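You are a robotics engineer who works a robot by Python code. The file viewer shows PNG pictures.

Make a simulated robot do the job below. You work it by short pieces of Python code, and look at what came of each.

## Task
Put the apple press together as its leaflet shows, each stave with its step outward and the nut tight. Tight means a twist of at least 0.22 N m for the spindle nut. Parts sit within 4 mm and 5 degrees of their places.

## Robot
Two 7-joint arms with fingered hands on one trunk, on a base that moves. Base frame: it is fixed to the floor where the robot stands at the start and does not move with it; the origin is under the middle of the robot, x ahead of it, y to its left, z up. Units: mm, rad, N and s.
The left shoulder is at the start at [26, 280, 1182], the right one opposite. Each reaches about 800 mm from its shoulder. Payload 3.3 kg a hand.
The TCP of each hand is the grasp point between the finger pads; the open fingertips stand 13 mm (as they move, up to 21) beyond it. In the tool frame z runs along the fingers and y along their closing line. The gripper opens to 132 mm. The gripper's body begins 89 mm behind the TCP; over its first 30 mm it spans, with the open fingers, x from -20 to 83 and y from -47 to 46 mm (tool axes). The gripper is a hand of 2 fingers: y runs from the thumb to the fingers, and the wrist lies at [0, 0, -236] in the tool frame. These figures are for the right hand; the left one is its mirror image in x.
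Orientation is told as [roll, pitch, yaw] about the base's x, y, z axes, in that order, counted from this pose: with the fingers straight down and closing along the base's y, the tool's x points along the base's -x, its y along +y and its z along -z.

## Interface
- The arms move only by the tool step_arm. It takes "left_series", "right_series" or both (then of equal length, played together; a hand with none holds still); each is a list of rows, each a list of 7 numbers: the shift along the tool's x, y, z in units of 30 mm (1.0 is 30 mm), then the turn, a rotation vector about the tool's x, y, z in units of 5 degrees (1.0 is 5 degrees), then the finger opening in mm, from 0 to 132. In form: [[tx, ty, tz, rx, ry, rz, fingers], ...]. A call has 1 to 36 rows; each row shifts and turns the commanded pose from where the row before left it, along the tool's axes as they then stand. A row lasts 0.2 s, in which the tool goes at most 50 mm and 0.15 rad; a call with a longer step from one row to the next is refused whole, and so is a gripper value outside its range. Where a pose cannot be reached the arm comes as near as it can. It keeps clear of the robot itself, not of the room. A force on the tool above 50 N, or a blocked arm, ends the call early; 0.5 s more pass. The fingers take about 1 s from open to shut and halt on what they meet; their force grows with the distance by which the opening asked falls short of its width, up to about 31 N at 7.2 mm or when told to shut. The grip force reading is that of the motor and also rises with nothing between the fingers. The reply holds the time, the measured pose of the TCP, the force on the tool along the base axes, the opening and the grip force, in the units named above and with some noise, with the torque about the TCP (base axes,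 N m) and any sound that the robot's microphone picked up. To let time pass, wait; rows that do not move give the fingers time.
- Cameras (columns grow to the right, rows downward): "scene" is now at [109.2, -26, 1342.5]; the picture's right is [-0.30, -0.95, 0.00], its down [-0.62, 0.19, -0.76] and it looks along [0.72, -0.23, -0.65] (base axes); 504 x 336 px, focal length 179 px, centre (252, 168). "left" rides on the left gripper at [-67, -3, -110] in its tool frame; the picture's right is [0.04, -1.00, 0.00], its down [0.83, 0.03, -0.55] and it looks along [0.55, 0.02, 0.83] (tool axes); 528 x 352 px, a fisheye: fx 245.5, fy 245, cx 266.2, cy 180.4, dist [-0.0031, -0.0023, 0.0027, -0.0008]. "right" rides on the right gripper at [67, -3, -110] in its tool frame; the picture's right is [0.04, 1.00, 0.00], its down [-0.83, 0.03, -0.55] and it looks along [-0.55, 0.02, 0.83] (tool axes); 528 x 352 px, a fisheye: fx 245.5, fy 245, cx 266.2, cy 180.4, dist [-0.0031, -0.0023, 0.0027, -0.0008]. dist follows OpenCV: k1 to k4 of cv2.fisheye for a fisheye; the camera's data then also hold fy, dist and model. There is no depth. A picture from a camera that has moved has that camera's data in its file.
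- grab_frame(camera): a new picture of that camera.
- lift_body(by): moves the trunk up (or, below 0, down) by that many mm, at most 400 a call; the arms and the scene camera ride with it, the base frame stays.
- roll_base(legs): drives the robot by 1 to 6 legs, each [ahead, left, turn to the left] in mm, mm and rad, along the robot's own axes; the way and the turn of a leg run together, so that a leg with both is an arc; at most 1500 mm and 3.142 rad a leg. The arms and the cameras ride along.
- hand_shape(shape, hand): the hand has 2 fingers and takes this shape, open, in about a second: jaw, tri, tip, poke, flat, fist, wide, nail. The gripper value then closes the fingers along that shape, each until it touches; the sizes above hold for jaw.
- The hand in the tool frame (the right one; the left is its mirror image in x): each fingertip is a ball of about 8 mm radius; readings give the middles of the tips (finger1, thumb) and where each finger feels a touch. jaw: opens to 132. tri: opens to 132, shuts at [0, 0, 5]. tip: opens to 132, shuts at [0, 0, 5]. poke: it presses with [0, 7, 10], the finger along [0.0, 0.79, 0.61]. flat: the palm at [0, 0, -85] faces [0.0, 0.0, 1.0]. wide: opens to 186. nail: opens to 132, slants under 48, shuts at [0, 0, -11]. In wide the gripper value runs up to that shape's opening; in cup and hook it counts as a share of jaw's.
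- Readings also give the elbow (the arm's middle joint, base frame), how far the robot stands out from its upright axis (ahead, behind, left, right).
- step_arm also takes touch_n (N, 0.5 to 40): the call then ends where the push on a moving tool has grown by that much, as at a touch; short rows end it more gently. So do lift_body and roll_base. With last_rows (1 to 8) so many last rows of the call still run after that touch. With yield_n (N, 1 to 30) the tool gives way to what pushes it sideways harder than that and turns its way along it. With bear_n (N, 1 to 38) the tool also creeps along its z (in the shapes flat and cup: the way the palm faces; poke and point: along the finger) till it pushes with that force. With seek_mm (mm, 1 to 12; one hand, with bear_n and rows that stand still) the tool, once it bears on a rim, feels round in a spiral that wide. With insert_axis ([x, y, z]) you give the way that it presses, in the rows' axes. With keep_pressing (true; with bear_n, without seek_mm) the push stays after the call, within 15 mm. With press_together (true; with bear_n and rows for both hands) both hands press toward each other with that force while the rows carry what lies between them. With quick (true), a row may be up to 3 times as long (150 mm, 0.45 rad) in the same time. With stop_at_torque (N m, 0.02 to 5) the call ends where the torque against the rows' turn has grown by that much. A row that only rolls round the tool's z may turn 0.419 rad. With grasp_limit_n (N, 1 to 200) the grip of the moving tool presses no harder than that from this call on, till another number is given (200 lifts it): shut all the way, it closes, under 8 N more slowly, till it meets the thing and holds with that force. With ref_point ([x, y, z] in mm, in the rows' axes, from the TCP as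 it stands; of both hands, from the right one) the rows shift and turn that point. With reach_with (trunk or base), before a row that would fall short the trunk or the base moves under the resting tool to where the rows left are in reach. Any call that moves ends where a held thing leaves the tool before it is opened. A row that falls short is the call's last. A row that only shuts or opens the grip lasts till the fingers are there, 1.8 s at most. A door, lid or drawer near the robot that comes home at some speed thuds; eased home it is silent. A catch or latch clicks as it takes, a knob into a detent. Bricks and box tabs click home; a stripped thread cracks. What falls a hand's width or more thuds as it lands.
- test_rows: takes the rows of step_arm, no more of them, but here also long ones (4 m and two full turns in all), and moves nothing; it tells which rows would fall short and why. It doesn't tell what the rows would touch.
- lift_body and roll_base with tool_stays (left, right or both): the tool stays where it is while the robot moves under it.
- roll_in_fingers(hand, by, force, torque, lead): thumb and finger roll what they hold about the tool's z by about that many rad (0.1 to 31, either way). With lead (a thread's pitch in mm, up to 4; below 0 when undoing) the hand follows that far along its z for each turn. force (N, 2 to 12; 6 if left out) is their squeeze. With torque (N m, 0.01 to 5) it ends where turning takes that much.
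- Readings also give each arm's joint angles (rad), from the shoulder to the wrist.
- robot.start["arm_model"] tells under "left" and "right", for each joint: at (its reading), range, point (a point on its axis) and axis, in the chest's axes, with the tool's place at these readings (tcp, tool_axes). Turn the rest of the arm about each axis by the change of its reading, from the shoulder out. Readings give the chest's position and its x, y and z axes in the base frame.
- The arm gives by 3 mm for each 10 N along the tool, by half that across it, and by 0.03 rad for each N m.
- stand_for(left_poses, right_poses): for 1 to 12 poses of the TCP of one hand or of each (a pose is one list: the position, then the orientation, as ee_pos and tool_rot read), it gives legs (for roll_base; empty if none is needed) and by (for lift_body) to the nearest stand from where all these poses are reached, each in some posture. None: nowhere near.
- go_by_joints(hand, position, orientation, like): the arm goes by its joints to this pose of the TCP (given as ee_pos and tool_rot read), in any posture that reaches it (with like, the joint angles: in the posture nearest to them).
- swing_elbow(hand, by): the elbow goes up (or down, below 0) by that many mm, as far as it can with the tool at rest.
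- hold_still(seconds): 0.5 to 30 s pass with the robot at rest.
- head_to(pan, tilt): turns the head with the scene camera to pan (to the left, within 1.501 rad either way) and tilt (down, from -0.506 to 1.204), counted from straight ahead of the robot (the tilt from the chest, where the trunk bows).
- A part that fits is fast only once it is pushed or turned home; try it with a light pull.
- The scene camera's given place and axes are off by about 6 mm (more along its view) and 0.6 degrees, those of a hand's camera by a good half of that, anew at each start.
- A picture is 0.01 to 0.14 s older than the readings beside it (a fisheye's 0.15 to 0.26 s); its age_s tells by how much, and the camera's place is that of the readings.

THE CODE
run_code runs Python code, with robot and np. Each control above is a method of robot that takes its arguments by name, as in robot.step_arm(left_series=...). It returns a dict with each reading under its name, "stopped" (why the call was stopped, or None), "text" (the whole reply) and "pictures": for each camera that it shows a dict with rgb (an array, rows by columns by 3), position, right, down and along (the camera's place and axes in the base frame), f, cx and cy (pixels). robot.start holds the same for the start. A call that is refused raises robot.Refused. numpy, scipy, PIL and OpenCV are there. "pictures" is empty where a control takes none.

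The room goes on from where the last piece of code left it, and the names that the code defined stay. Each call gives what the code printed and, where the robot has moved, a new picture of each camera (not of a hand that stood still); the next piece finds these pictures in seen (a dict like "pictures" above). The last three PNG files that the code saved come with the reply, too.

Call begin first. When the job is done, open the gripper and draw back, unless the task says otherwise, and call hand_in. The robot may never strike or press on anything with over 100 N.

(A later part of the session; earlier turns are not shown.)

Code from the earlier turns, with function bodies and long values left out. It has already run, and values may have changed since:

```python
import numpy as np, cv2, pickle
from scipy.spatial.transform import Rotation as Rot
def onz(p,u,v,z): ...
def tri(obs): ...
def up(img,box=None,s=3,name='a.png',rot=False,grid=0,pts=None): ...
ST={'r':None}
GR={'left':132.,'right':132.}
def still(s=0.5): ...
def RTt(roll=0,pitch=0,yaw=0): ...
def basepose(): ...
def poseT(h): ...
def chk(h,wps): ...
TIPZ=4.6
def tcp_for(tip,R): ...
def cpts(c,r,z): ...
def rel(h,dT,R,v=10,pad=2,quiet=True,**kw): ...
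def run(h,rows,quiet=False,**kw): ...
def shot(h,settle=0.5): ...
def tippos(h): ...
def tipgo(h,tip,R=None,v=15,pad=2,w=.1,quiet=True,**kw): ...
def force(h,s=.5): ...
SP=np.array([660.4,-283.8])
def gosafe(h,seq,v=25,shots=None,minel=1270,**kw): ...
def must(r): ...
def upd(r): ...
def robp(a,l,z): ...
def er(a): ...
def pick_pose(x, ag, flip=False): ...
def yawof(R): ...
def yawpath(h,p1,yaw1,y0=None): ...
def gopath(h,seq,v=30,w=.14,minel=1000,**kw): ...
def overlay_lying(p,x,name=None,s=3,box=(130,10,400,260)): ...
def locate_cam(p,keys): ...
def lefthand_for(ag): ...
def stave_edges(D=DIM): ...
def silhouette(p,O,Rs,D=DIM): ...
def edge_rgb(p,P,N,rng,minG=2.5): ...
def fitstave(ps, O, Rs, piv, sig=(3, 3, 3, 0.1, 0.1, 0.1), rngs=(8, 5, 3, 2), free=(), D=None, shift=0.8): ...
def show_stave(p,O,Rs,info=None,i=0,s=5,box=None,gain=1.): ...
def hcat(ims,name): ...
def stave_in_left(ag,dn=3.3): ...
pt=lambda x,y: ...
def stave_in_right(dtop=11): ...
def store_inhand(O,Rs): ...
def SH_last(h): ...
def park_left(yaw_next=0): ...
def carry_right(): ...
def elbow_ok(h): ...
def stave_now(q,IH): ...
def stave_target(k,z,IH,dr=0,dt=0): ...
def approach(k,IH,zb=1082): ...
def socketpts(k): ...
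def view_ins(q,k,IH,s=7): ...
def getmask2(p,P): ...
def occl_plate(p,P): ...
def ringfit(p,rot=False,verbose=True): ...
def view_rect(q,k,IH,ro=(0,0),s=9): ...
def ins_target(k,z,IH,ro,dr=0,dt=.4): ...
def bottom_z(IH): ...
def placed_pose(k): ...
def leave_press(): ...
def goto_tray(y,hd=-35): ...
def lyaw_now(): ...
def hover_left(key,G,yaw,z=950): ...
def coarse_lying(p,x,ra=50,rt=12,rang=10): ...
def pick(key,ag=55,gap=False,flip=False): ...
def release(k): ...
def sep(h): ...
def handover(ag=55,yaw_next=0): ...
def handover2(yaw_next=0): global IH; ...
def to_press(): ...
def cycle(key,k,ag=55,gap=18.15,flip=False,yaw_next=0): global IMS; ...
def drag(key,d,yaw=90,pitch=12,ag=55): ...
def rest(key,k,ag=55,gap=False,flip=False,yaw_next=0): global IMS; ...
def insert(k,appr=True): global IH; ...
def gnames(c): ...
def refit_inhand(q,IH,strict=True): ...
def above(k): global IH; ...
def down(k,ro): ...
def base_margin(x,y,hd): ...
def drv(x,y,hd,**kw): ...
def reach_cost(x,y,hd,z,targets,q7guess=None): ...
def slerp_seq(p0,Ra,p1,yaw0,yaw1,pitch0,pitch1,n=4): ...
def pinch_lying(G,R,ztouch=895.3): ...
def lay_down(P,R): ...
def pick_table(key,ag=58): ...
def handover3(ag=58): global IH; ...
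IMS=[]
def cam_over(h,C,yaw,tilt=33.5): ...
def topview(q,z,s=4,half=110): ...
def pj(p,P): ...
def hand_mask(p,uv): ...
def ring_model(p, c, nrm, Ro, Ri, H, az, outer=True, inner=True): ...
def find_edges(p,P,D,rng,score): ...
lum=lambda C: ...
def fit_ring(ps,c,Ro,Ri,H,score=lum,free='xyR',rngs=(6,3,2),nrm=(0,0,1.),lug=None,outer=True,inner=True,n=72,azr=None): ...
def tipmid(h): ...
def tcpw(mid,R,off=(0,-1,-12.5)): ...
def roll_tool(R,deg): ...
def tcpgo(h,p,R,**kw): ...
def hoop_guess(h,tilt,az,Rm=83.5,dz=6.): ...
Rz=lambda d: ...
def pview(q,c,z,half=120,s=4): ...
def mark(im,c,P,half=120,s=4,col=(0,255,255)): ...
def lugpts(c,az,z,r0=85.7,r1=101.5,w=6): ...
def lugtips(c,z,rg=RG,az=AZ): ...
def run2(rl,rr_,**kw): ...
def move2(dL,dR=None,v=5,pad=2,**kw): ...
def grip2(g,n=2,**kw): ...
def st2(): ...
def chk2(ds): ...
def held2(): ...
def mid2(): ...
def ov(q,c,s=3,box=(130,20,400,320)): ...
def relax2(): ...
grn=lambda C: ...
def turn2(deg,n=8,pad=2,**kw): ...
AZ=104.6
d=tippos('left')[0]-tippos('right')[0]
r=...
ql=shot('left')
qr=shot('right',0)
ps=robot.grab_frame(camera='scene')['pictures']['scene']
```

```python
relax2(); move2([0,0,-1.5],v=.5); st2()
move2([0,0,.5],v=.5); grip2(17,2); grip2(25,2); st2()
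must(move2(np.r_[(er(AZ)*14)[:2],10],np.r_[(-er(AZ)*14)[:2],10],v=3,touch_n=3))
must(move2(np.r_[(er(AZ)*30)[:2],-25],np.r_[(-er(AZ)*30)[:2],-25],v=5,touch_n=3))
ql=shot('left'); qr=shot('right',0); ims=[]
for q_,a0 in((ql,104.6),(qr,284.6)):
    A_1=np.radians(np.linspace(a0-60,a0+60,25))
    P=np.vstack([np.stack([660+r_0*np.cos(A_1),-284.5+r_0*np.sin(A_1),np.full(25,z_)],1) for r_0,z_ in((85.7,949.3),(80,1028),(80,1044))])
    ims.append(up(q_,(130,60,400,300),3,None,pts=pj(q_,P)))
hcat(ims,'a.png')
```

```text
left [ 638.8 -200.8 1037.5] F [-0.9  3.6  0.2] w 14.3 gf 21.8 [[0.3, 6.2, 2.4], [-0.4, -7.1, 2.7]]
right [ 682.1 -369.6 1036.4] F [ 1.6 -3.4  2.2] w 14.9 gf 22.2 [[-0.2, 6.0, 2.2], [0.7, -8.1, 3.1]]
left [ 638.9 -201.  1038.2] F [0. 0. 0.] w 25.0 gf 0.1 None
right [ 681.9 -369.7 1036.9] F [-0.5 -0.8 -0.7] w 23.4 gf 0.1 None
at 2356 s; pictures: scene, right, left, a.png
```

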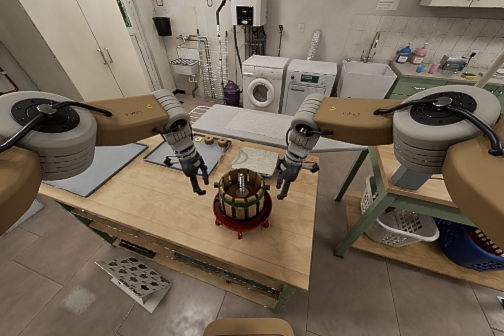

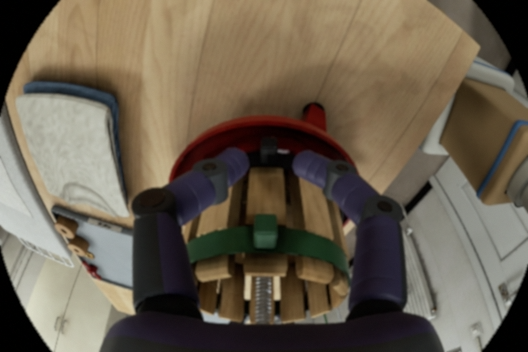

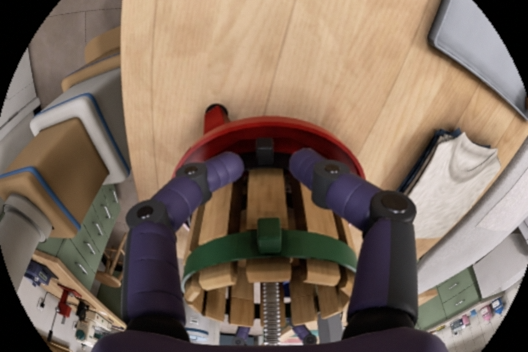

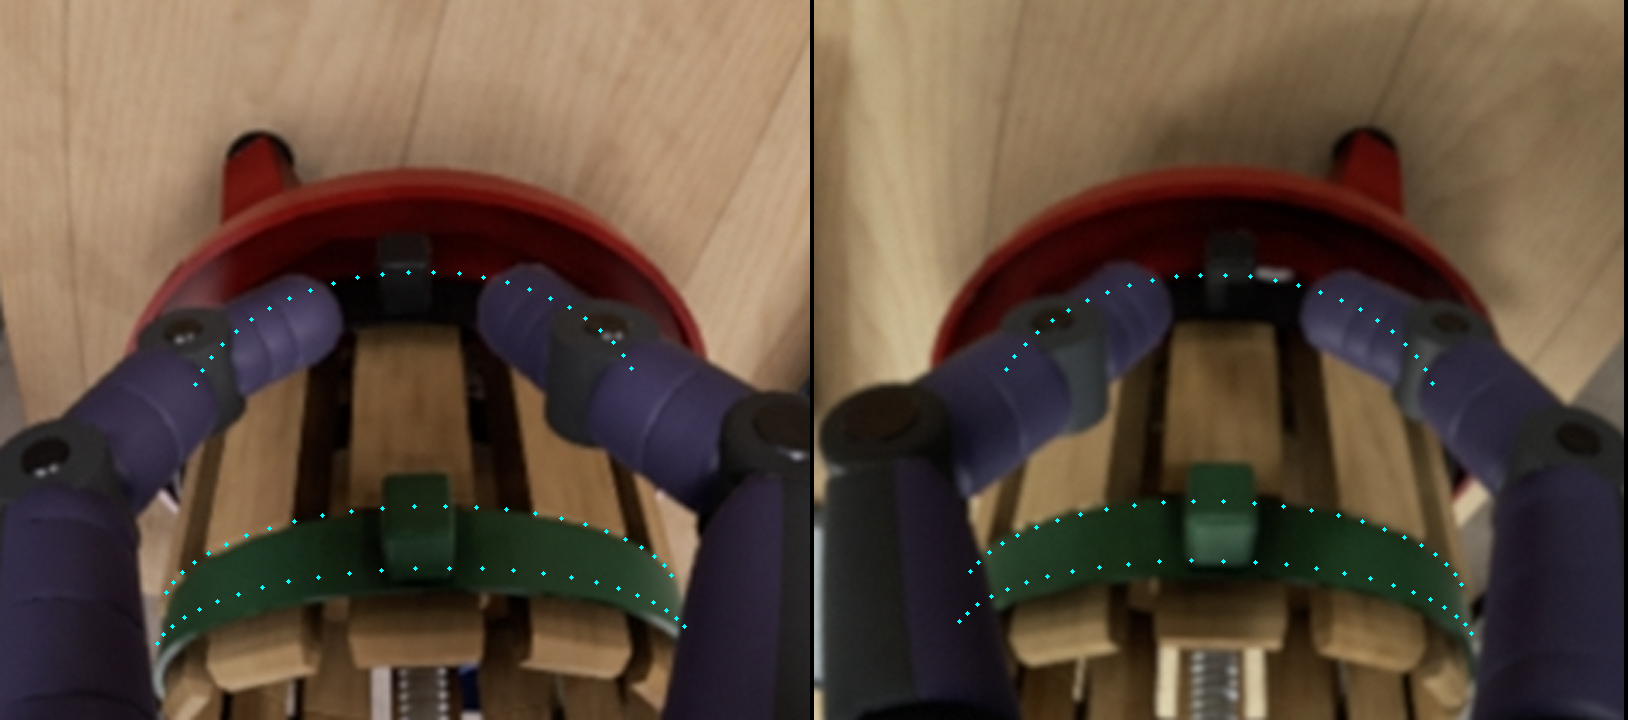

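```python
must(move2([0,0,140],v=10)); hd=basepose()[2]
gopath('left',[(robp(350,240,1160),RTt(0,0,hd+100))],v=25)
gopath('right',[(robp(380,-160,1170),RTt(0,0,hd+80))],v=25)
drv(120,-400,18); drv(120,-340,90); drv(228,-340,90); robot.head_to(pan=-1.0,tilt=0.65)
must(run('right',[[0,0,0,0,0,0,70.]]*3,quiet=True))
RB=RTt(0,-32,46)
seq=[(np.array([560,80,1120.]),RTt(0,-5,120)),(np.array([780,60,1050.]),RTt(0,-20,75)),(np.array([960,0,990.]),RB)]
gosafe('right',seq,v=25); Vb=[shot('right',1)]
print(chk('right',[(np.array([1046,-23,960.]),RB),(np.array([1046,-23,905.]),RB)]))
gosafe('right',[(np.array([1040,-25,960.]),RB)],v=15); Vb.append(shot('right',1))
wd=lambda C:-(C[...,0]-C[...,2])/(C.mean(-1)+20)*100
xA,n,md,ims=fit_ring(Vb,[1045.9,-23.2,912.5],27,7,28.5,score=wd,free='xyzRH',inner=False,n=40,rngs=(6,3,2)); print(xA,n,md)
xB,n,md,ims2=fit_ring(Vb,[1044,63.7,912.5],27,7,28.5,score=wd,free='xyzRH',inner=False,n=40,rngs=(6,3,2)); print(xB,n,md); hcat(ims+ims2,'a.png')
```

```text
base [ 116.3 -399.3   18.5] STOP None
base [ 124.1 -343.3   89.9] STOP None
base [ 226.7 -337.2   89.9] STOP None
right t 2376.8 pos [ 559.42   80.26 1120.3 ] rpy [ -0.   -4.9 120.1] F [-0.1  0.2  0.1] M [0.02 0.01 0.01] w 69.5 gf 0.1 STOP: None
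   q [ 2.08  0.76 -2.12  1.76 -1.24  0.28  0.44] elbow [ 691. -112. 1465.] chest z 1361.1
right t 2379.3 pos [ 780.47   57.59 1050.4 ] rpy [ -0.2 -20.2  75.2] F [0.2 0.1 0.1] M [ 0.    0.   -0.02] w 69.6 gf 0.0 STOP: None
   q [ 2.01  1.38 -2.18  1.71 -1.09 -0.14  0.56] elbow [ 787. -243. 1376.] chest z 1357.7
right t 2382.1 pos [959.77   0.96 989.3 ] rpy [ -0.2 -32.   46. ] F [0.4 0.8 0.5] M [0.01 0.   0.02] w 69.6 gf 0.0 STOP: None
   q [ 1.74  1.56 -2.24  1.4  -0.62 -0.24  0.58] elbow [ 797. -288. 1346.] chest z 1357.8
every row is in reach
right t 2384.6 pos [1039.8  -23.5  960.7] rpy [ -0.1 -31.9  46. ] F [-0.5 -0.3  0.4] M [ 0.02 -0.    0.  ] w 69.6 gf 0.0 STOP: None
   q [ 1.45  1.42 -2.28  0.94 -0.34  0.14  0.6 ] elbow [ 794. -257. 1331.] chest z 1354.2
[1044.88  -23.33  914.76   26.6     7.     28.51   -0.      0.  ] [40, 39] 0.45797089118819945
[1042.32   63.    915.34   26.11    7.     29.68    0.     -0.  ] [38, 24] 0.21622877571231897
at 2386 s; pictures: scene, right, left, a.png
```

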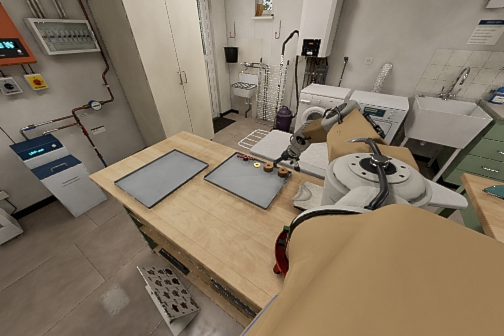

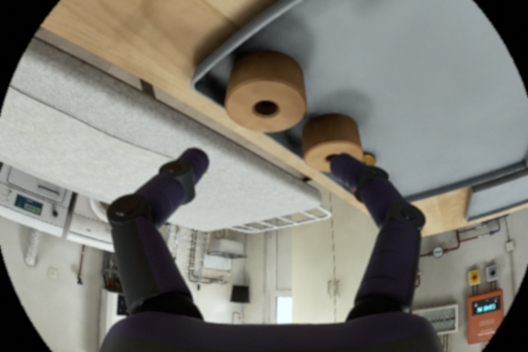

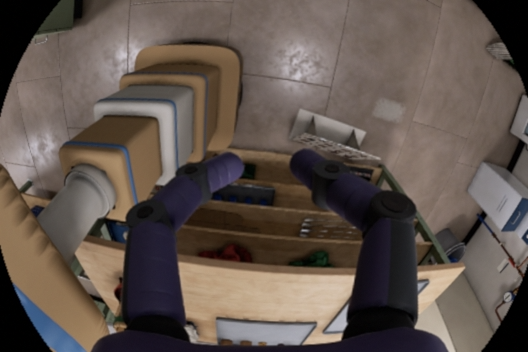

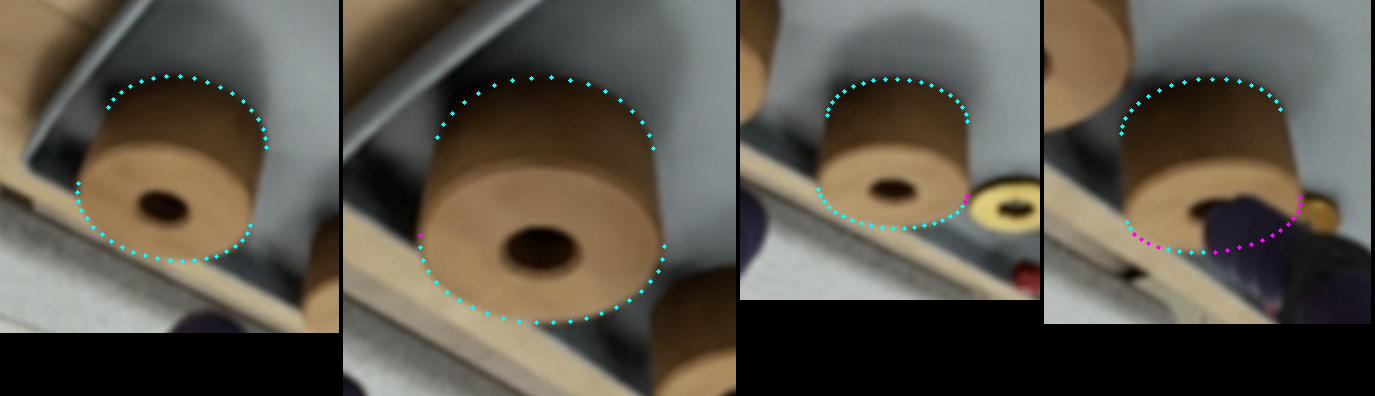

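```python
def grab_cyl(c,z,R,op=65,lim=18,wexp=53,lift=45):
    must(run('right',[[0,0,0,0,0,0,float(op)]]*2,quiet=True,grasp_limit_n=7))
    G=np.r_[c[:2],z]
    must(tipgo('right',G+[0,0,28],R,v=8,touch_n=2.5)); q=shot('right')
    x_,n,md,im=fit_ring([q],c[:3],26.5,7,29,score=wd,free='xy',inner=False,n=40,rngs=(4,2)); print('refit',x_[:2]-c[:2],n,round(md,2)); IMS.extend(im)
    if n[0]>20 and md<.7 and np.linalg.norm(x_[:2]-c[:2])<3: G[:2]=(x_[:2]*2+c[:2])/3
    must(tipgo('right',G+R[:,1]*.5,R,v=3,touch_n=2)); IMS.append(up(shot('right'),(160,60,380,260),2,None))
    for g in (58,53,48): run('right',[[0,0,0,0,0,0,float(g)]]*2,quiet=True)
    r=must(run('right',[[0,0,0,0,0,0,42.]]*3,quiet=True,grasp_limit_n=lim)); print(r['right_width'],r['right_gripper_force'],r.get('right_touch'))
    assert abs(r['right_width']-wexp)<5 and all(t is not None for t in r['right_touch'])
    must(rel('right',[0,0,lift],R,v=5)); r=ST['r']; print(r['right_width'],r.get('right_touch'),force('right')); IMS.append(up(shot('right'),(160,60,380,260),2,None))
    assert abs(r['right_width']-wexp)<5
IMS=[]; grab_cyl(xA,905.5,RB); hcat(IMS,'a.png')
```

```text
refit [ 0.5  -0.55] [34] 0.22
right t 2391.2 pos [1044.43  -23.89  911.3 ] rpy [ -0.2 -32.   46. ] F [-0.3  0.  -0.7] M [-0.04 -0.02  0.  ] w 64.4 gf 0.1 STOP: stopped in row 11 (right hand): the force on the tool changed by as much as was asked; the commanded pose now lies on the row's line, as far along as the tool got
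Traceback (most recent call last):
  File "code197", line 13, in <module>
    IMS=[]; grab_cyl(xA,905.5,RB); hcat(IMS,'a.png')
            ~~~~~~~~^^^^^^^^^^^^^
  File "code197", line 7, in grab_cyl
    must(tipgo('right',G+R[:,1]*.5,R,v=3,touch_n=2)); IMS.append(up(shot('right'),(160,60,380,260),2,None))
    ~~~~^^^^^^^^^^^^^^^^^^^^^^^^^^^^^^^^^^^^^^^^^^^^
  File "code49", line 3, in must
    if r is not None and r['stopped']: raise Halt(r['stopped'])
                                       ^^^^^^^^^^^^^^^^^^^^^^^^
Halt: stopped in row 11 (right hand): the force on the tool changed by as much as was asked; the commanded pose now lies on the row's line, as far along as the tool got
at 2391 s; pictures: scene, right
```

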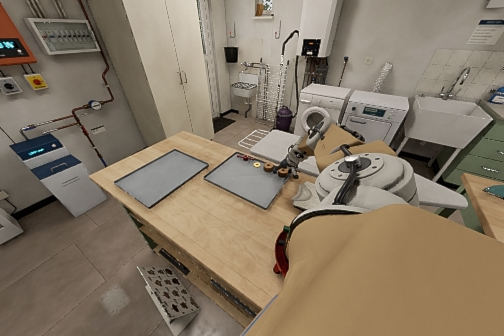

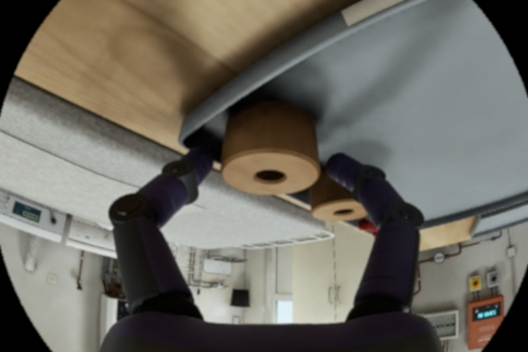

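```python
def close_lift(R,lim=18,wexp=53,lift=45):
    for g in (58,53,48): run('right',[[0,0,0,0,0,0,float(g)]]*2,quiet=True)
    r=must(run('right',[[0,0,0,0,0,0,42.]]*3,quiet=True,grasp_limit_n=lim)); print(r['right_width'],r['right_gripper_force'],r.get('right_touch'))
    assert abs(r['right_width']-wexp)<5 and all(t is not None for t in r['right_touch'])
    must(rel('right',[0,0,lift],R,v=5)); r=ST['r']; print(r['right_width'],r.get('right_touch'),force('right')); IMS.append(up(shot('right'),(160,60,380,260),2,None))
    assert abs(r['right_width']-wexp)<5
print(tippos('right')[0],ST['r'].get('right_touch')); IMS.append(up(shot('right'),(160,60,380,260),2,None))
close_lift(poseT('right')[1]); hcat(IMS,'a.png')
```

```text
[1046.14  -22.16  907.4 ] None
46.4 17.7 [[1.3, 25.2, 4.1], [-1.2, -25.9, 5.3]]
Traceback (most recent call last):
  File "code198", line 8, in <module>
    close_lift(poseT('right')[1]); hcat(IMS,'a.png')
    ~~~~~~~~~~^^^^^^^^^^^^^^^^^^^
  File "code198", line 4, in close_lift
    assert abs(r['right_width']-wexp)<5 and all(t is not None for t in r['right_touch'])
           ^^^^^^^^^^^^^^^^^^^^^^^^^^^^^^^^^^^^^^^^^^^^^^^^^^^^^^^^^^^^^^^^^^^^^^^^^^^^^
AssertionError
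at 2396 s; pictures: scene, right
```

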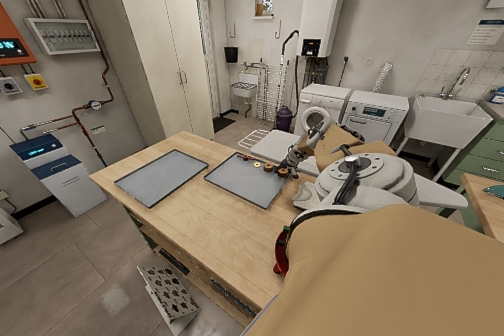

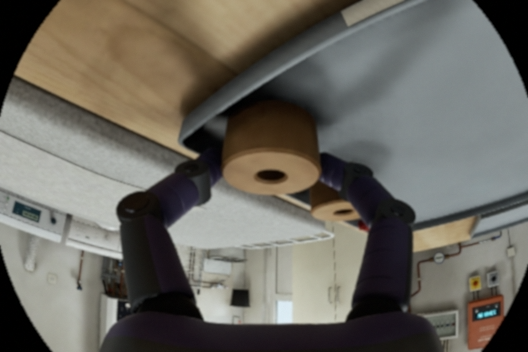

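```python
def close_lift(R,lim=18,lift=45):
    for g in (58,53,48): run('right',[[0,0,0,0,0,0,float(g)]]*2,quiet=True)
    r=must(run('right',[[0,0,0,0,0,0,40.]]*3,quiet=True,grasp_limit_n=lim)); print(r['right_width'],r['right_gripper_force'],r.get('right_touch')); held_cyl()
    must(rel('right',[0,0,lift],R,v=5)); held_cyl(); IMS.append(up(shot('right'),(160,60,380,260),2,None))
def held_cyl():
    t=ST['r'].get('right_touch'); assert t and all(x_ is not None for x_ in t) and 47<t[0][1]-t[1][1]<57, t
def regrip_upright(P,yaw=60,dz=9):
    tp,Rc=tippos('right')
    gosafe('right',[(tcp_for(np.r_[P,940],Rc),Rc)],v=15); held_cyl()
    must(tipgo('right',np.r_[P,915],Rc,v=5,touch_n=2.5))
    r=tipgo('right',np.r_[P,897],Rc,v=1,touch_n=2); print('down',tippos('right')[0]); assert r['stopped']
    for g in (56,66): run('right',[[0,0,0,0,0,0,float(g)]]*2,quiet=True,grasp_limit_n=7)
    Rv=RTt(0,0,yaw); must(rel('right',[0,0,35],Rc,v=6)); q0=shot('right')
    gosafe('right',[(tcp_for(np.r_[P,942],Rv),Rv)],v=10); q=shot('right')
    x_,n,md,im=fit_ring([q,q0],np.r_[P,914.7],26.5,7,29,score=wd,free='xyz',inner=False,n=40,rngs=(6,4,2)); print('block',x_[:3],n,round(md,2)); IMS.extend(im)
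    x_,n,md,im=fit_ring([q],np.r_[x_[:2],914.5],26.5,7,29,score=wd,free='xy',inner=False,n=40,rngs=(4,2)); print('block',x_[:3],n,round(md,2))
    assert n[0]>20 and md<.7
    must(tipgo('right',np.r_[x_[:2],914.5-dz]+Rv[:,1]*.5,Rv,v=3,touch_n=2)); close_lift(Rv)
IMS=[]; must(rel('right',[0,0,45],poseT('right')[1],v=5)); held_cyl()
regrip_upright([850,0]); hcat(IMS,'a.png')
```

```text
right t 2402.0 pos [847.27  -2.82 944.  ] rpy [ -0.2 -32.   46. ] F [ 0.8 -0.1 -0.4] M [-0.04  0.02 -0.01] w 45.9 gf 17.6 STOP: None
   q [ 1.27  1.49 -1.95  1.75 -0.55 -0.59  0.85] elbow [ 794. -272. 1340.] chest z 1362.2
right t 2406.7 pos [849.14  -0.81 910.  ] rpy [ -0.2 -32.   46. ] F [-0.1 -0.7  0.7] M [-0.01 -0.01 -0.01] w 46.1 gf 18.0 STOP: stopped in row 12 (right hand): the force on the tool changed by as much as was asked; the commanded pose now lies on the row's line, as far along as the tool got
down [850.85   0.93 906.1 ]
right t 2412.7 pos [849.87  -0.42 946.1 ] rpy [ 0.2  0.2 60.2] F [-0.1 -0.5  0.4] M [ 0.01 -0.02  0.04] w 65.2 gf 0.0 STOP: None
   q [ 1.4   1.13 -1.89  0.91 -1.15  0.23  0.36] elbow [ 759. -172. 1330.] chest z 1360.9
block [849.04  -1.11 914.4 ] [40, 40] 0.3
block [848.83  -1.18 914.5 ] [40] 0.25
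47.0 18.3 [[-1.2, 26.3, 4.5], [3.0, -26.2, 4.4]]
at 2424 s; pictures: scene, right, a.png
```

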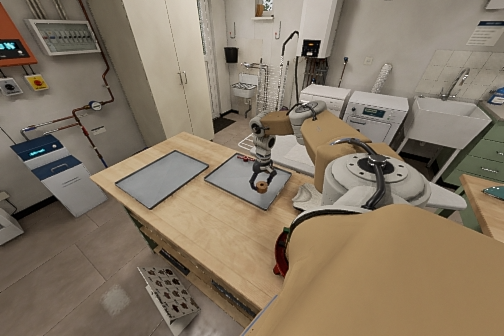

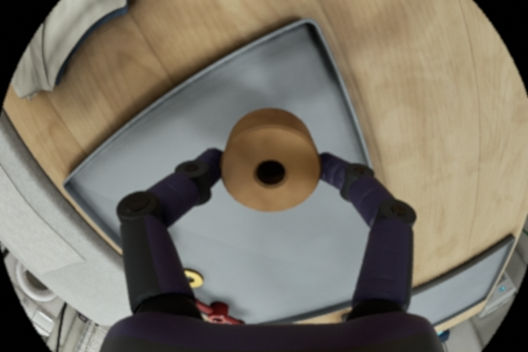

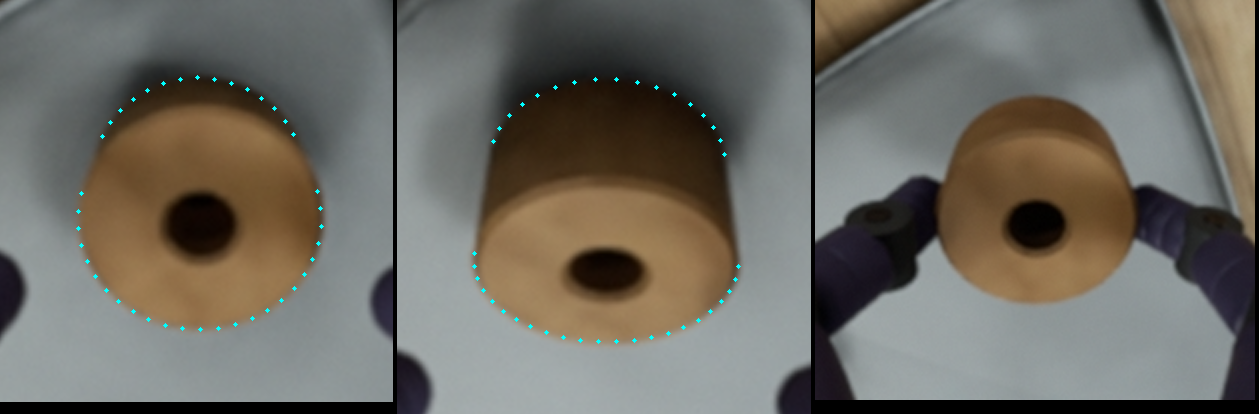

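```python
def inhand_cyl(q,dz=9,Rr_=26.5,H=29,score=wd):
    tp=q['tcp']+TIPZ*q['Rt'][:,2]
    x_,n,md,im=fit_ring([q],tp+[0,0,dz],Rr_,7,H,score=score,free='xyzt',inner=False,n=48,rngs=(6,4,2)); IMS.extend(im)
    o=q['Rt'].T@(x_[:3]-tp); print('in hand top centre',o.round(1),'tilt',np.degrees(x_[6:8]).round(1),n,round(md,2)); return x_,o
IMS=[]; q=shot('right'); xh,oh=inhand_cyl(q)
Rv=RTt(0,0,60)
def to_press90(R,z=1150):
    gosafe('right',[(tcp_for(np.r_[tippos('right')[0][:2],1020],R),R),(tcp_for(robp(370,-530,z),R),R)],v=20)
    assert tippos('right')[0][2]>z-5
    drv(140,-520,90); drv(130,-640,90); robot.head_to(pan=-0.9,tilt=0.6)
to_press90(Rv); held_cyl(); print(tippos('right')[0])
qa=shot('right',1); hcat(IMS+[up(qa,(150,0,400,260),3,None,pts=pj(qa,np.array([np.r_[SP,1098],np.r_[SP,1007]])))],'a.png')
```

```text
in hand top centre [ 1.3 -0.2 -9.4] tilt [-2.  -3.9] [45] 0.17
right t 2425.5 pos [ 847.73   -2.6  1024.1 ] rpy [ 0.1 -0.2 59.7] F [-0.7 -0.4 -0.2] M [ 0.    0.02 -0.01] w 47.0 gf 18.2 STOP: None
   q [ 1.75  1.21 -2.02  1.07 -1.34  0.19  0.4 ] elbow [ 771. -194. 1374.] chest z 1360.9
right t 2427.9 pos [ 756.09   30.42 1156.6 ] rpy [ 0.1 -0.1 59.7] F [ 0.  -0.5  0. ] M [0.01 0.01 0.01] w 46.7 gf 17.6 STOP: None
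   q [ 2.34  1.01 -2.4   1.41 -1.49  0.39  0.78] elbow [ 745. -180. 1464.] chest z 1360.8
base [ 141.9 -519.    89.9] STOP None
base [ 128.1 -642.4   89.9] STOP None
[ 657.48 -274.55 1150.5 ]
at 2434 s; pictures: scene, right, left, a.png
```

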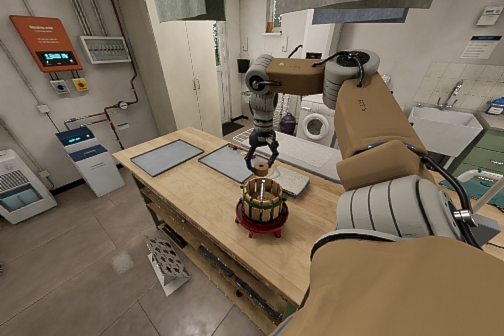

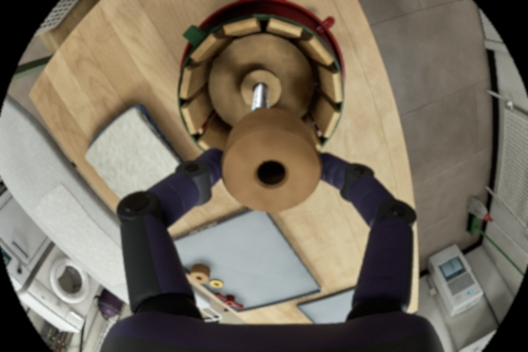

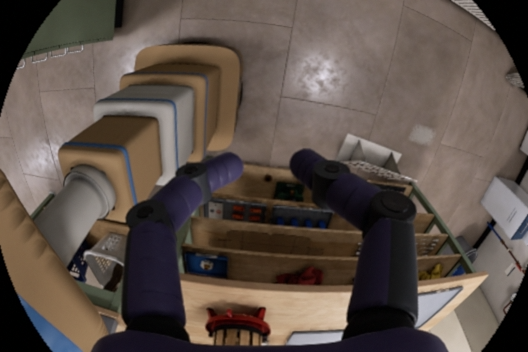

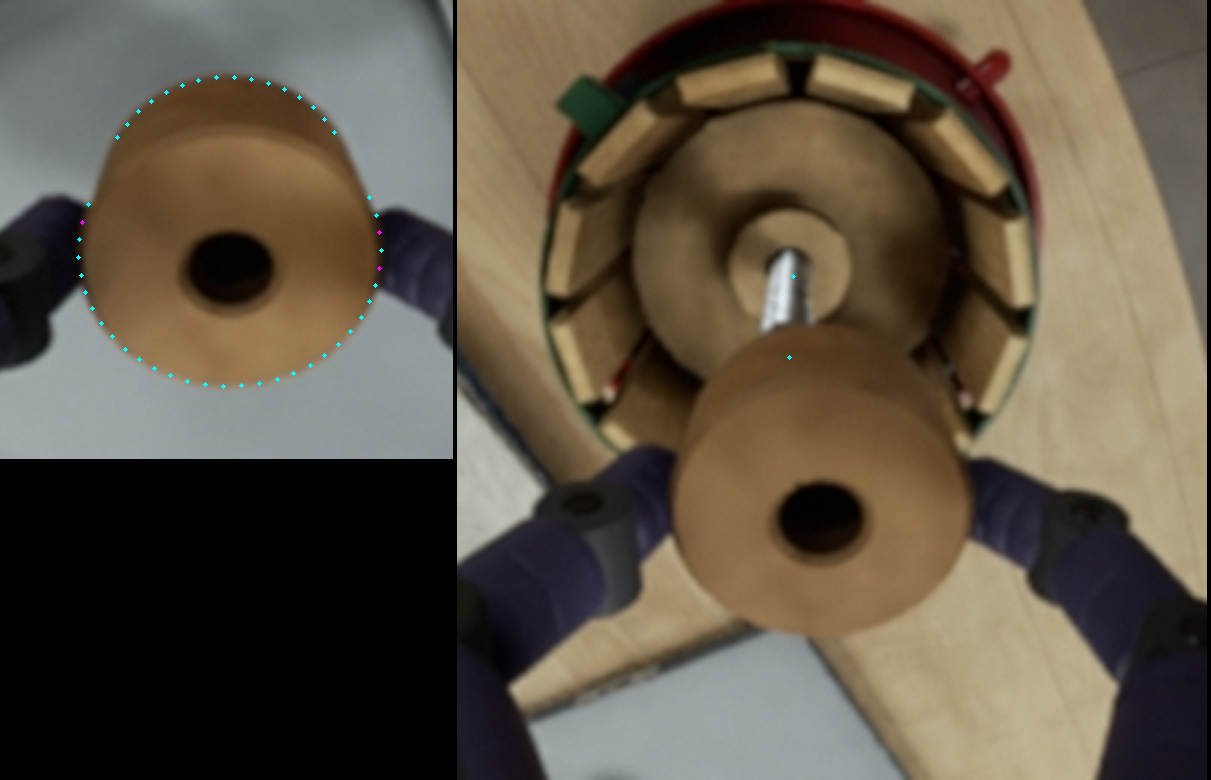

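```python
Vt=[]
for d_ in (38,):
    must(tipgo('right',np.r_[SP,1128]+er(60)*d_,Rv,v=8,touch_n=2.5)); Vt.append(shot('right',1))
must(tipgo('right',np.r_[SP,1128]+er(60)*20+er(150)*45,Rv,v=8,touch_n=2.5)); Vt.append(shot('right',1))
ims=[]
for q_ in Vt:
    u,v=pj(q_,np.r_[SP,1098])[0]; bx=(int(u)-35,max(int(v)-55,0),int(u)+35,int(v)+25); print(bx,u,v)
    ims.append(up(q_,bx,10,None,pts=pj(q_,np.vstack([np.r_[SP,1098],cpts(SP,4.5,1098),cpts(SP,22,1007)]))))
hcat(ims,'a.png')
```

```text
(237, 30, 307, 110) 272.6845693141012 85.00885110165747
(165, 56, 235, 136) 200.4035098969369 111.59980754739261
at 2441 s; pictures: scene, right, a.png
```

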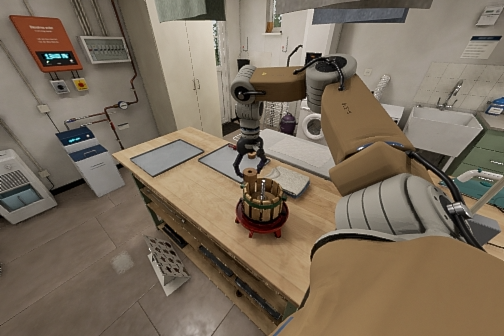

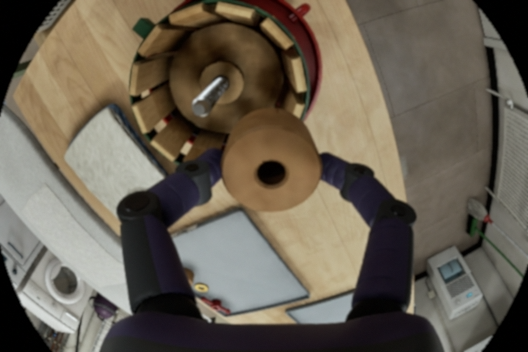

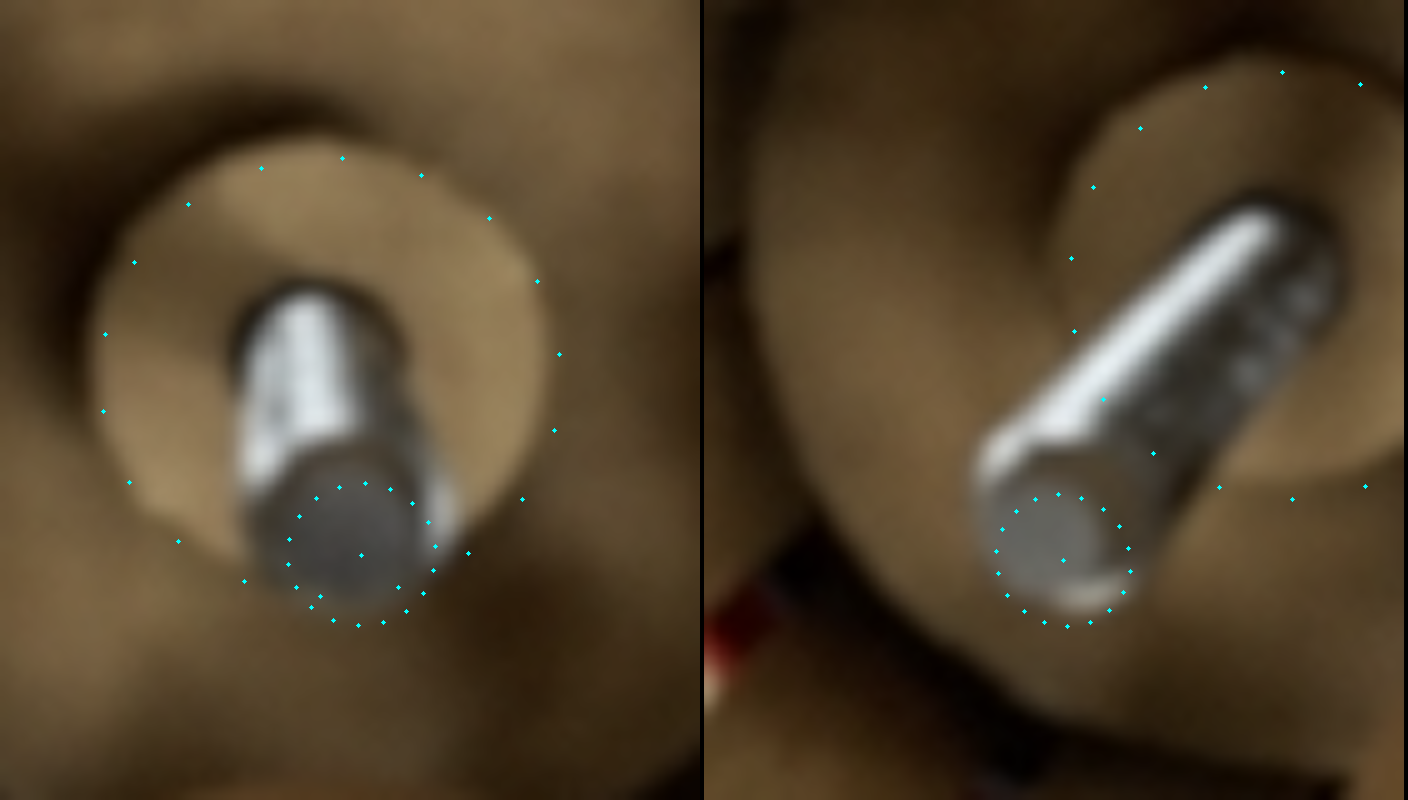

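```python
S1=onz(Vt[0],271.3,83.0,1098); S2=onz(Vt[1],198.3,109.5,1098); print(S1,S2,tri([(Vt[0],271.3,83.0),(Vt[1],198.3,109.5)]))
SPT=(S1+S2)[:2]/2
def hole_inhand(q,uv,dz):
    tp=q['tcp']+TIPZ*q['Rt'][:,2]; P=onz(q,*uv,tp[2]+dz); return P-tp
q=Vt[0]; tp=q['tcp']+TIPZ*q['Rt'][:,2]
x_,n,md,im=fit_ring([q],tp+[0,0,9],26.5,7,29,score=lambda C:-C.mean(-1),free='xy',inner=False,n=48,rngs=(3,2)); print(x_[:3]-tp,n,md)
dH=hole_inhand(q,(270.6,173.0),9.0); print('hole',dH, 'outline',Rv@oh)
off=np.r_[(dH[:2]+(Rv@oh)[:2])/2,0]; print(off)
must(tipgo('right',np.r_[SPT,1126]-off,Rv,v=6,touch_n=2.5)); shot('right')
r=tipgo('right',np.r_[SPT,1096]-off,Rv,v=1,touch_n=2); print(tippos('right')[0],force('right')); held_cyl()
hcat([up(shot('right'),(170,40,370,260),4,None)],'a.png')
```

```text
[ 660.58 -285.32 1098.  ] [ 660.8  -285.72 1098.  ] (array([ 660.57, -285.6 , 1098.53]), [0.3, 0.3])
[0.11 0.   9.  ] [22] 0.3254409007588653
hole [0.32 0.67 9.  ] outline [-0.48 -1.2   9.38]
[-0.08 -0.26  0.  ]
[ 660.73 -285.22 1095.83] [ 0.74 -0.34 -0.21]
at 2452 s; pictures: scene, right, a.png
```

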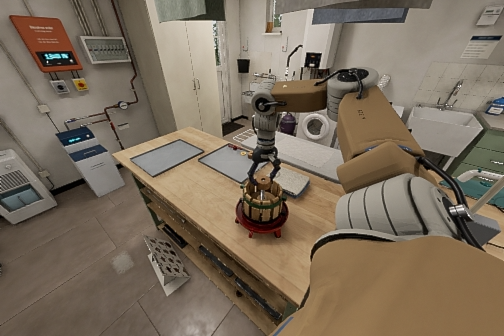

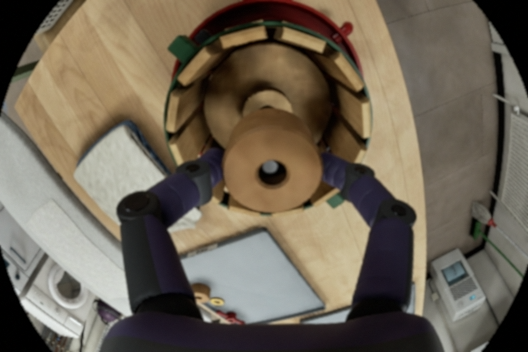

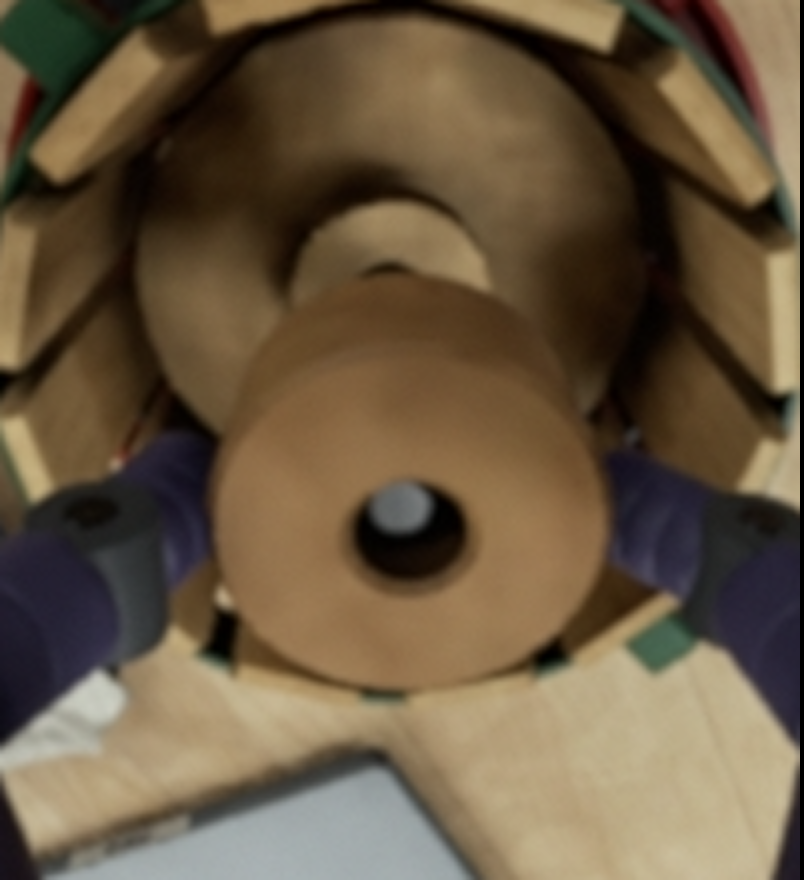

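```python
must(rel('right',-Rv[:,1]*.7,Rv,v=1))
r=rel('right',[0,0,1050-tippos('right')[0][2]],Rv,v=2.5,touch_n=2.5); print(r['stopped'],tippos('right')[0],force('right'),r.get('right_touch')); I1=up(shot('right'),(90,30,450,280),2,None)
if not r['stopped']:
    r=rel('right',[0,0,1021-tippos('right')[0][2]],Rv,v=1,touch_n=2); print(tippos('right')[0],force('right'),r.get('right_touch'))
hcat([I1,up(shot('right'),(90,30,450,280),3,None)],'a.png')
```

```text
None [ 661.21 -285.14 1050.11] [0.04 0.03 0.07] [[-0.5, 27.2, 4.1], [1.2, -25.2, 3.6]]
right t 2463.6 pos [ 660.1  -285.15 1033.7 ] rpy [ 0.1 -0.3 59.8] F [ 1.1 -1.  -0.8] M [0.01 0.01 0.02] w 46.5 gf 17.8 STOP: stopped in row 23 (right hand): the force on the tool changed by as much as was asked; the commanded pose now lies on the row's line, as far along as the tool got
[ 660.11 -285.12 1029.1 ] [0.48 0.41 0.02] [[-1.0, 27.3, 4.6], [0.7, -25.7, 4.0]]
at 2465 s; pictures: scene, right, a.png
```

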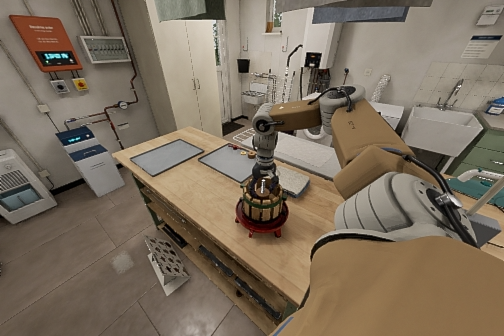

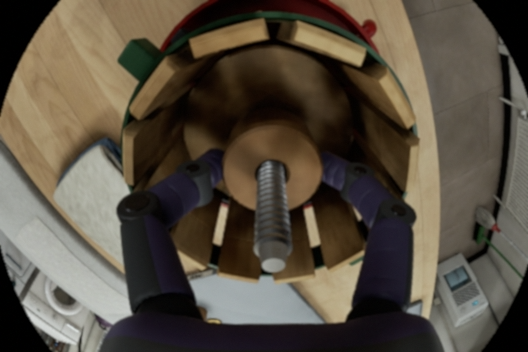

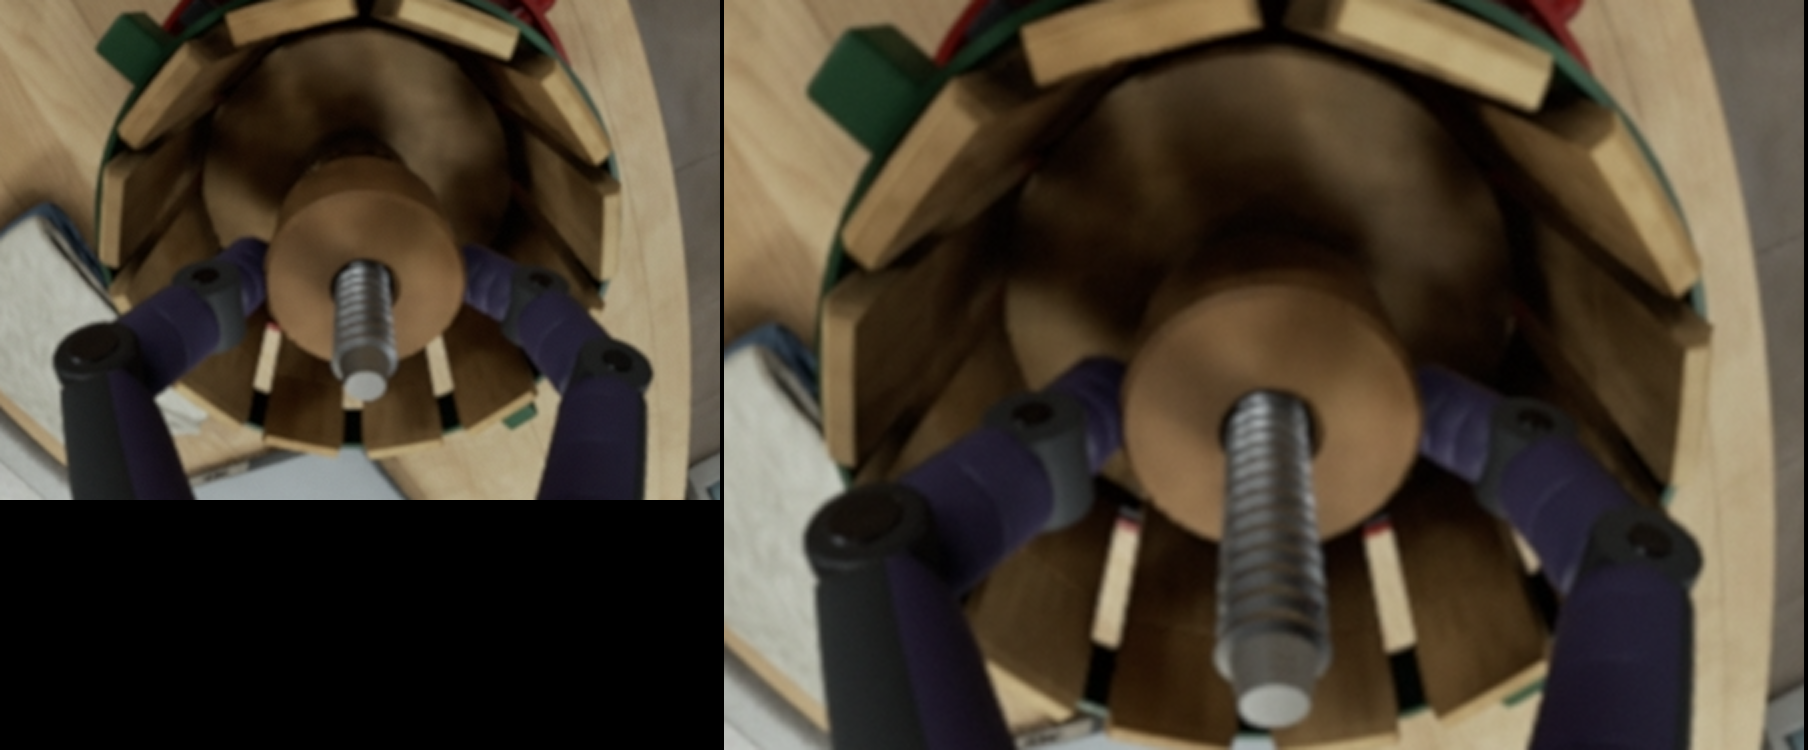

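```python
def let_go(op=57,up_=125):
    _,Rc=poseT('right')
    for g in (52,op): r=run('right',[[0,0,0,0,0,0,float(g)]]*3,quiet=True,grasp_limit_n=7)
    print(r['right_width'],r.get('right_touch'),force('right'))
    must(rel('right',[0,0,30],Rc,v=3,touch_n=2.5)); q=shot('right')
    must(rel('right',[0,0,1150-tippos('right')[0][2]],Rc,v=8)); return q
q=let_go()
x_,n,md,im=fit_ring([q],np.r_[SPT,1038],26.5,7,29,score=lambda C:-C.mean(-1),free='xyz',inner=False,n=48,rngs=(3,2),azr=(-10,130)); print(x_[:3],n,md); I1=im[0]
def to_tray90(y):
    assert tippos('right')[0][2]>1140
    drv(140,-520,90); drv(228,y,90); robot.head_to(pan=-1.0,tilt=0.65)
to_tray90(-255)
must(run('right',[[0,0,0,0,0,0,66.]]*3,quiet=True))
gosafe('right',[(np.array([860,90,1060.]),RTt(0,-20,50)),(np.array([990,30,985.]),RB)],v=25); Vb=[shot('right',1)]
gosafe('right',[(np.array([1038,60,958.]),RB)],v=15); Vb.append(shot('right',1))
xB,n,md,ims2=fit_ring(Vb,[1042.5,63,914.7],26.5,7,29,score=wd,free='xy',inner=False,n=40,rngs=(6,3,2)); print(xB,n,md); hcat([I1]+ims2,'a.png')
```

```text
56.3 None [ 0.28 -0.42  0.36]
[ 660.07 -283.09 1037.76] [41] 0.19260806115900742
base [ 141.6 -514.4   89.8] STOP None
base [ 227.6 -260.3   89.7] STOP None
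right t 2483.2 pos [ 858.78   89.98 1060.7 ] rpy [  0.  -20.2  50.2] F [ 0.4 -0.4 -0.1] M [ 0.   -0.01  0.01] w 65.1 gf 0.1 STOP: None
   q [ 2.32  1.46 -2.44  1.61 -1.2  -0.19  0.8 ] elbow [ 797. -193. 1376.] chest z 1356.1
right t 2485.2 pos [991.04  29.84 984.3 ] rpy [ -0.2 -32.1  46.2] F [-0.9  0.8  0.1] M [-0.01 -0.    0.  ] w 65.1 gf 0.1 STOP: None
   q [ 2.    1.69 -2.47  1.33 -0.59 -0.18  0.41] elbow [ 801. -251. 1338.] chest z 1362.4
right t 2487.7 pos [1037.18   58.99  958.2 ] rpy [ -0.2 -32.1  46.2] F [-0.2 -0.5  0.2] M [-0.    0.02 -0.01] w 65.1 gf 0.1 STOP: None
   q [ 1.52  1.33 -2.57  0.9  -0.17  0.18  0.8 ] elbow [ 786. -159. 1336.] chest z 1362.4
[1042.09   63.44  914.7    26.5     7.     29.     -0.     -0.  ] [36, 36] 0.4942877401596555
at 2489 s; pictures: scene, right, left, a.png
```

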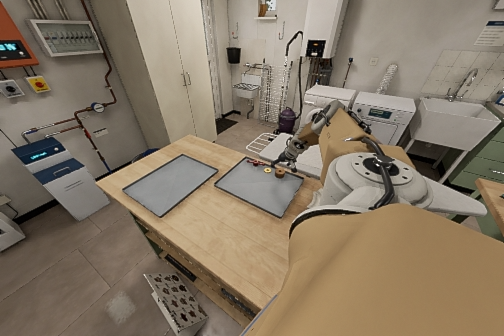

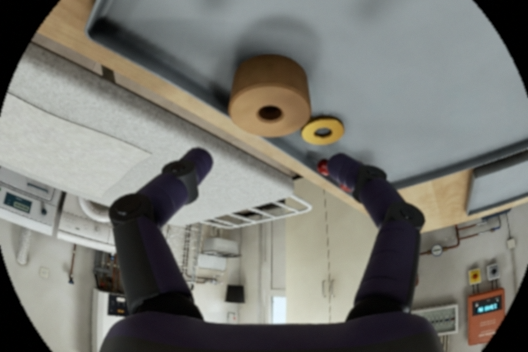

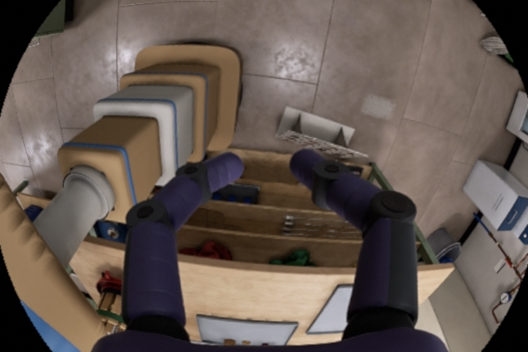

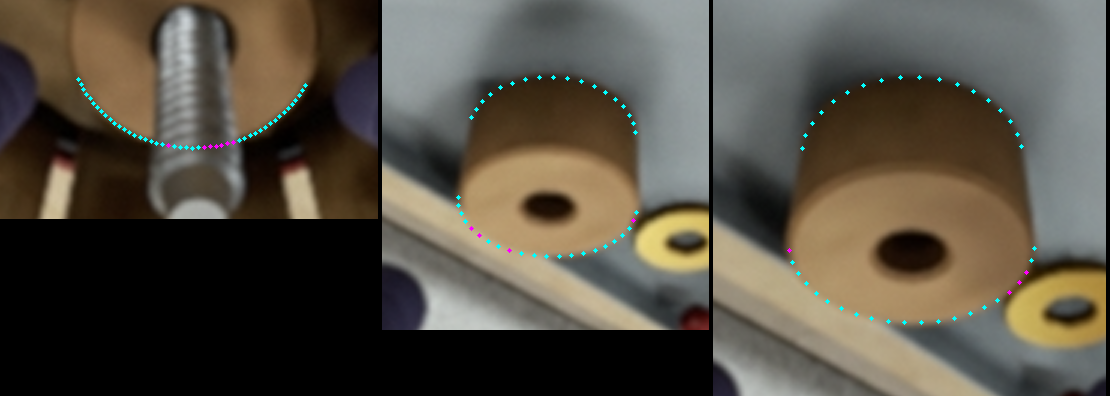

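```python
IMS=[]
must(run('right',[[0,0,0,0,0,0,63.]]*2,quiet=True,grasp_limit_n=7))
G=np.r_[xB[:2],907.5]
must(tipgo('right',G+[0,0,26],RB,v=8,touch_n=2.5)); q=shot('right')
x_,n,md,im=fit_ring([q],xB[:3],26.5,7,29,score=wd,free='xy',inner=False,n=40,rngs=(4,2)); print('refit',x_[:2]-xB[:2],n,round(md,2)); IMS.extend(im); assert n[0]>20 and md<.7
G[:2]=(x_[:2]*2+xB[:2])/3
r=tipgo('right',G+RB[:,1]*.5,RB,v=2,touch_n=2); print(tippos('right')[0]); assert tippos('right')[0][2]<909.5
close_lift(poseT('right')[1])
regrip_upright([850,70]); hcat(IMS,'a.png')
```

```text
refit [-0.96 -0.51] [31] 0.37
[1041.41   63.37  907.6 ]
right t 2498.8 pos [1041.04   61.29  912.  ] rpy [ -0.1 -31.8  46. ] F [-0.5 -0.2  0.1] M [ 0.03 -0.    0.01] w 47.6 gf 0.0 STOP: stopped in row 2 (right hand): the held thing left the tool; the commanded pose is now the measured one
39.7 0.1 None
Traceback (most recent call last):
  File "code205", line 8, in <module>
    close_lift(poseT('right')[1])
    ~~~~~~~~~~^^^^^^^^^^^^^^^^^^^
  File "code199", line 3, in close_lift
    r=must(run('right',[[0,0,0,0,0,0,40.]]*3,quiet=True,grasp_limit_n=lim)); print(r['right_width'],r['right_gripper_force'],r.get('right_touch')); held_cyl()
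                                                                                                                                                    ~~~~~~~~^^
  File "code199", line 6, in held_cyl
    t=ST['r'].get('right_touch'); assert t and all(x_ is not None for x_ in t) and 47<t[0][1]-t[1][1]<57, t
                                         ^^^^^^^^^^^^^^^^^^^^^^^^^^^^^^^^^^^^^^^^^^^^^^^^^^^^^^^^^^^^^^^
AssertionError: None
at 2500 s; pictures: scene, right
```

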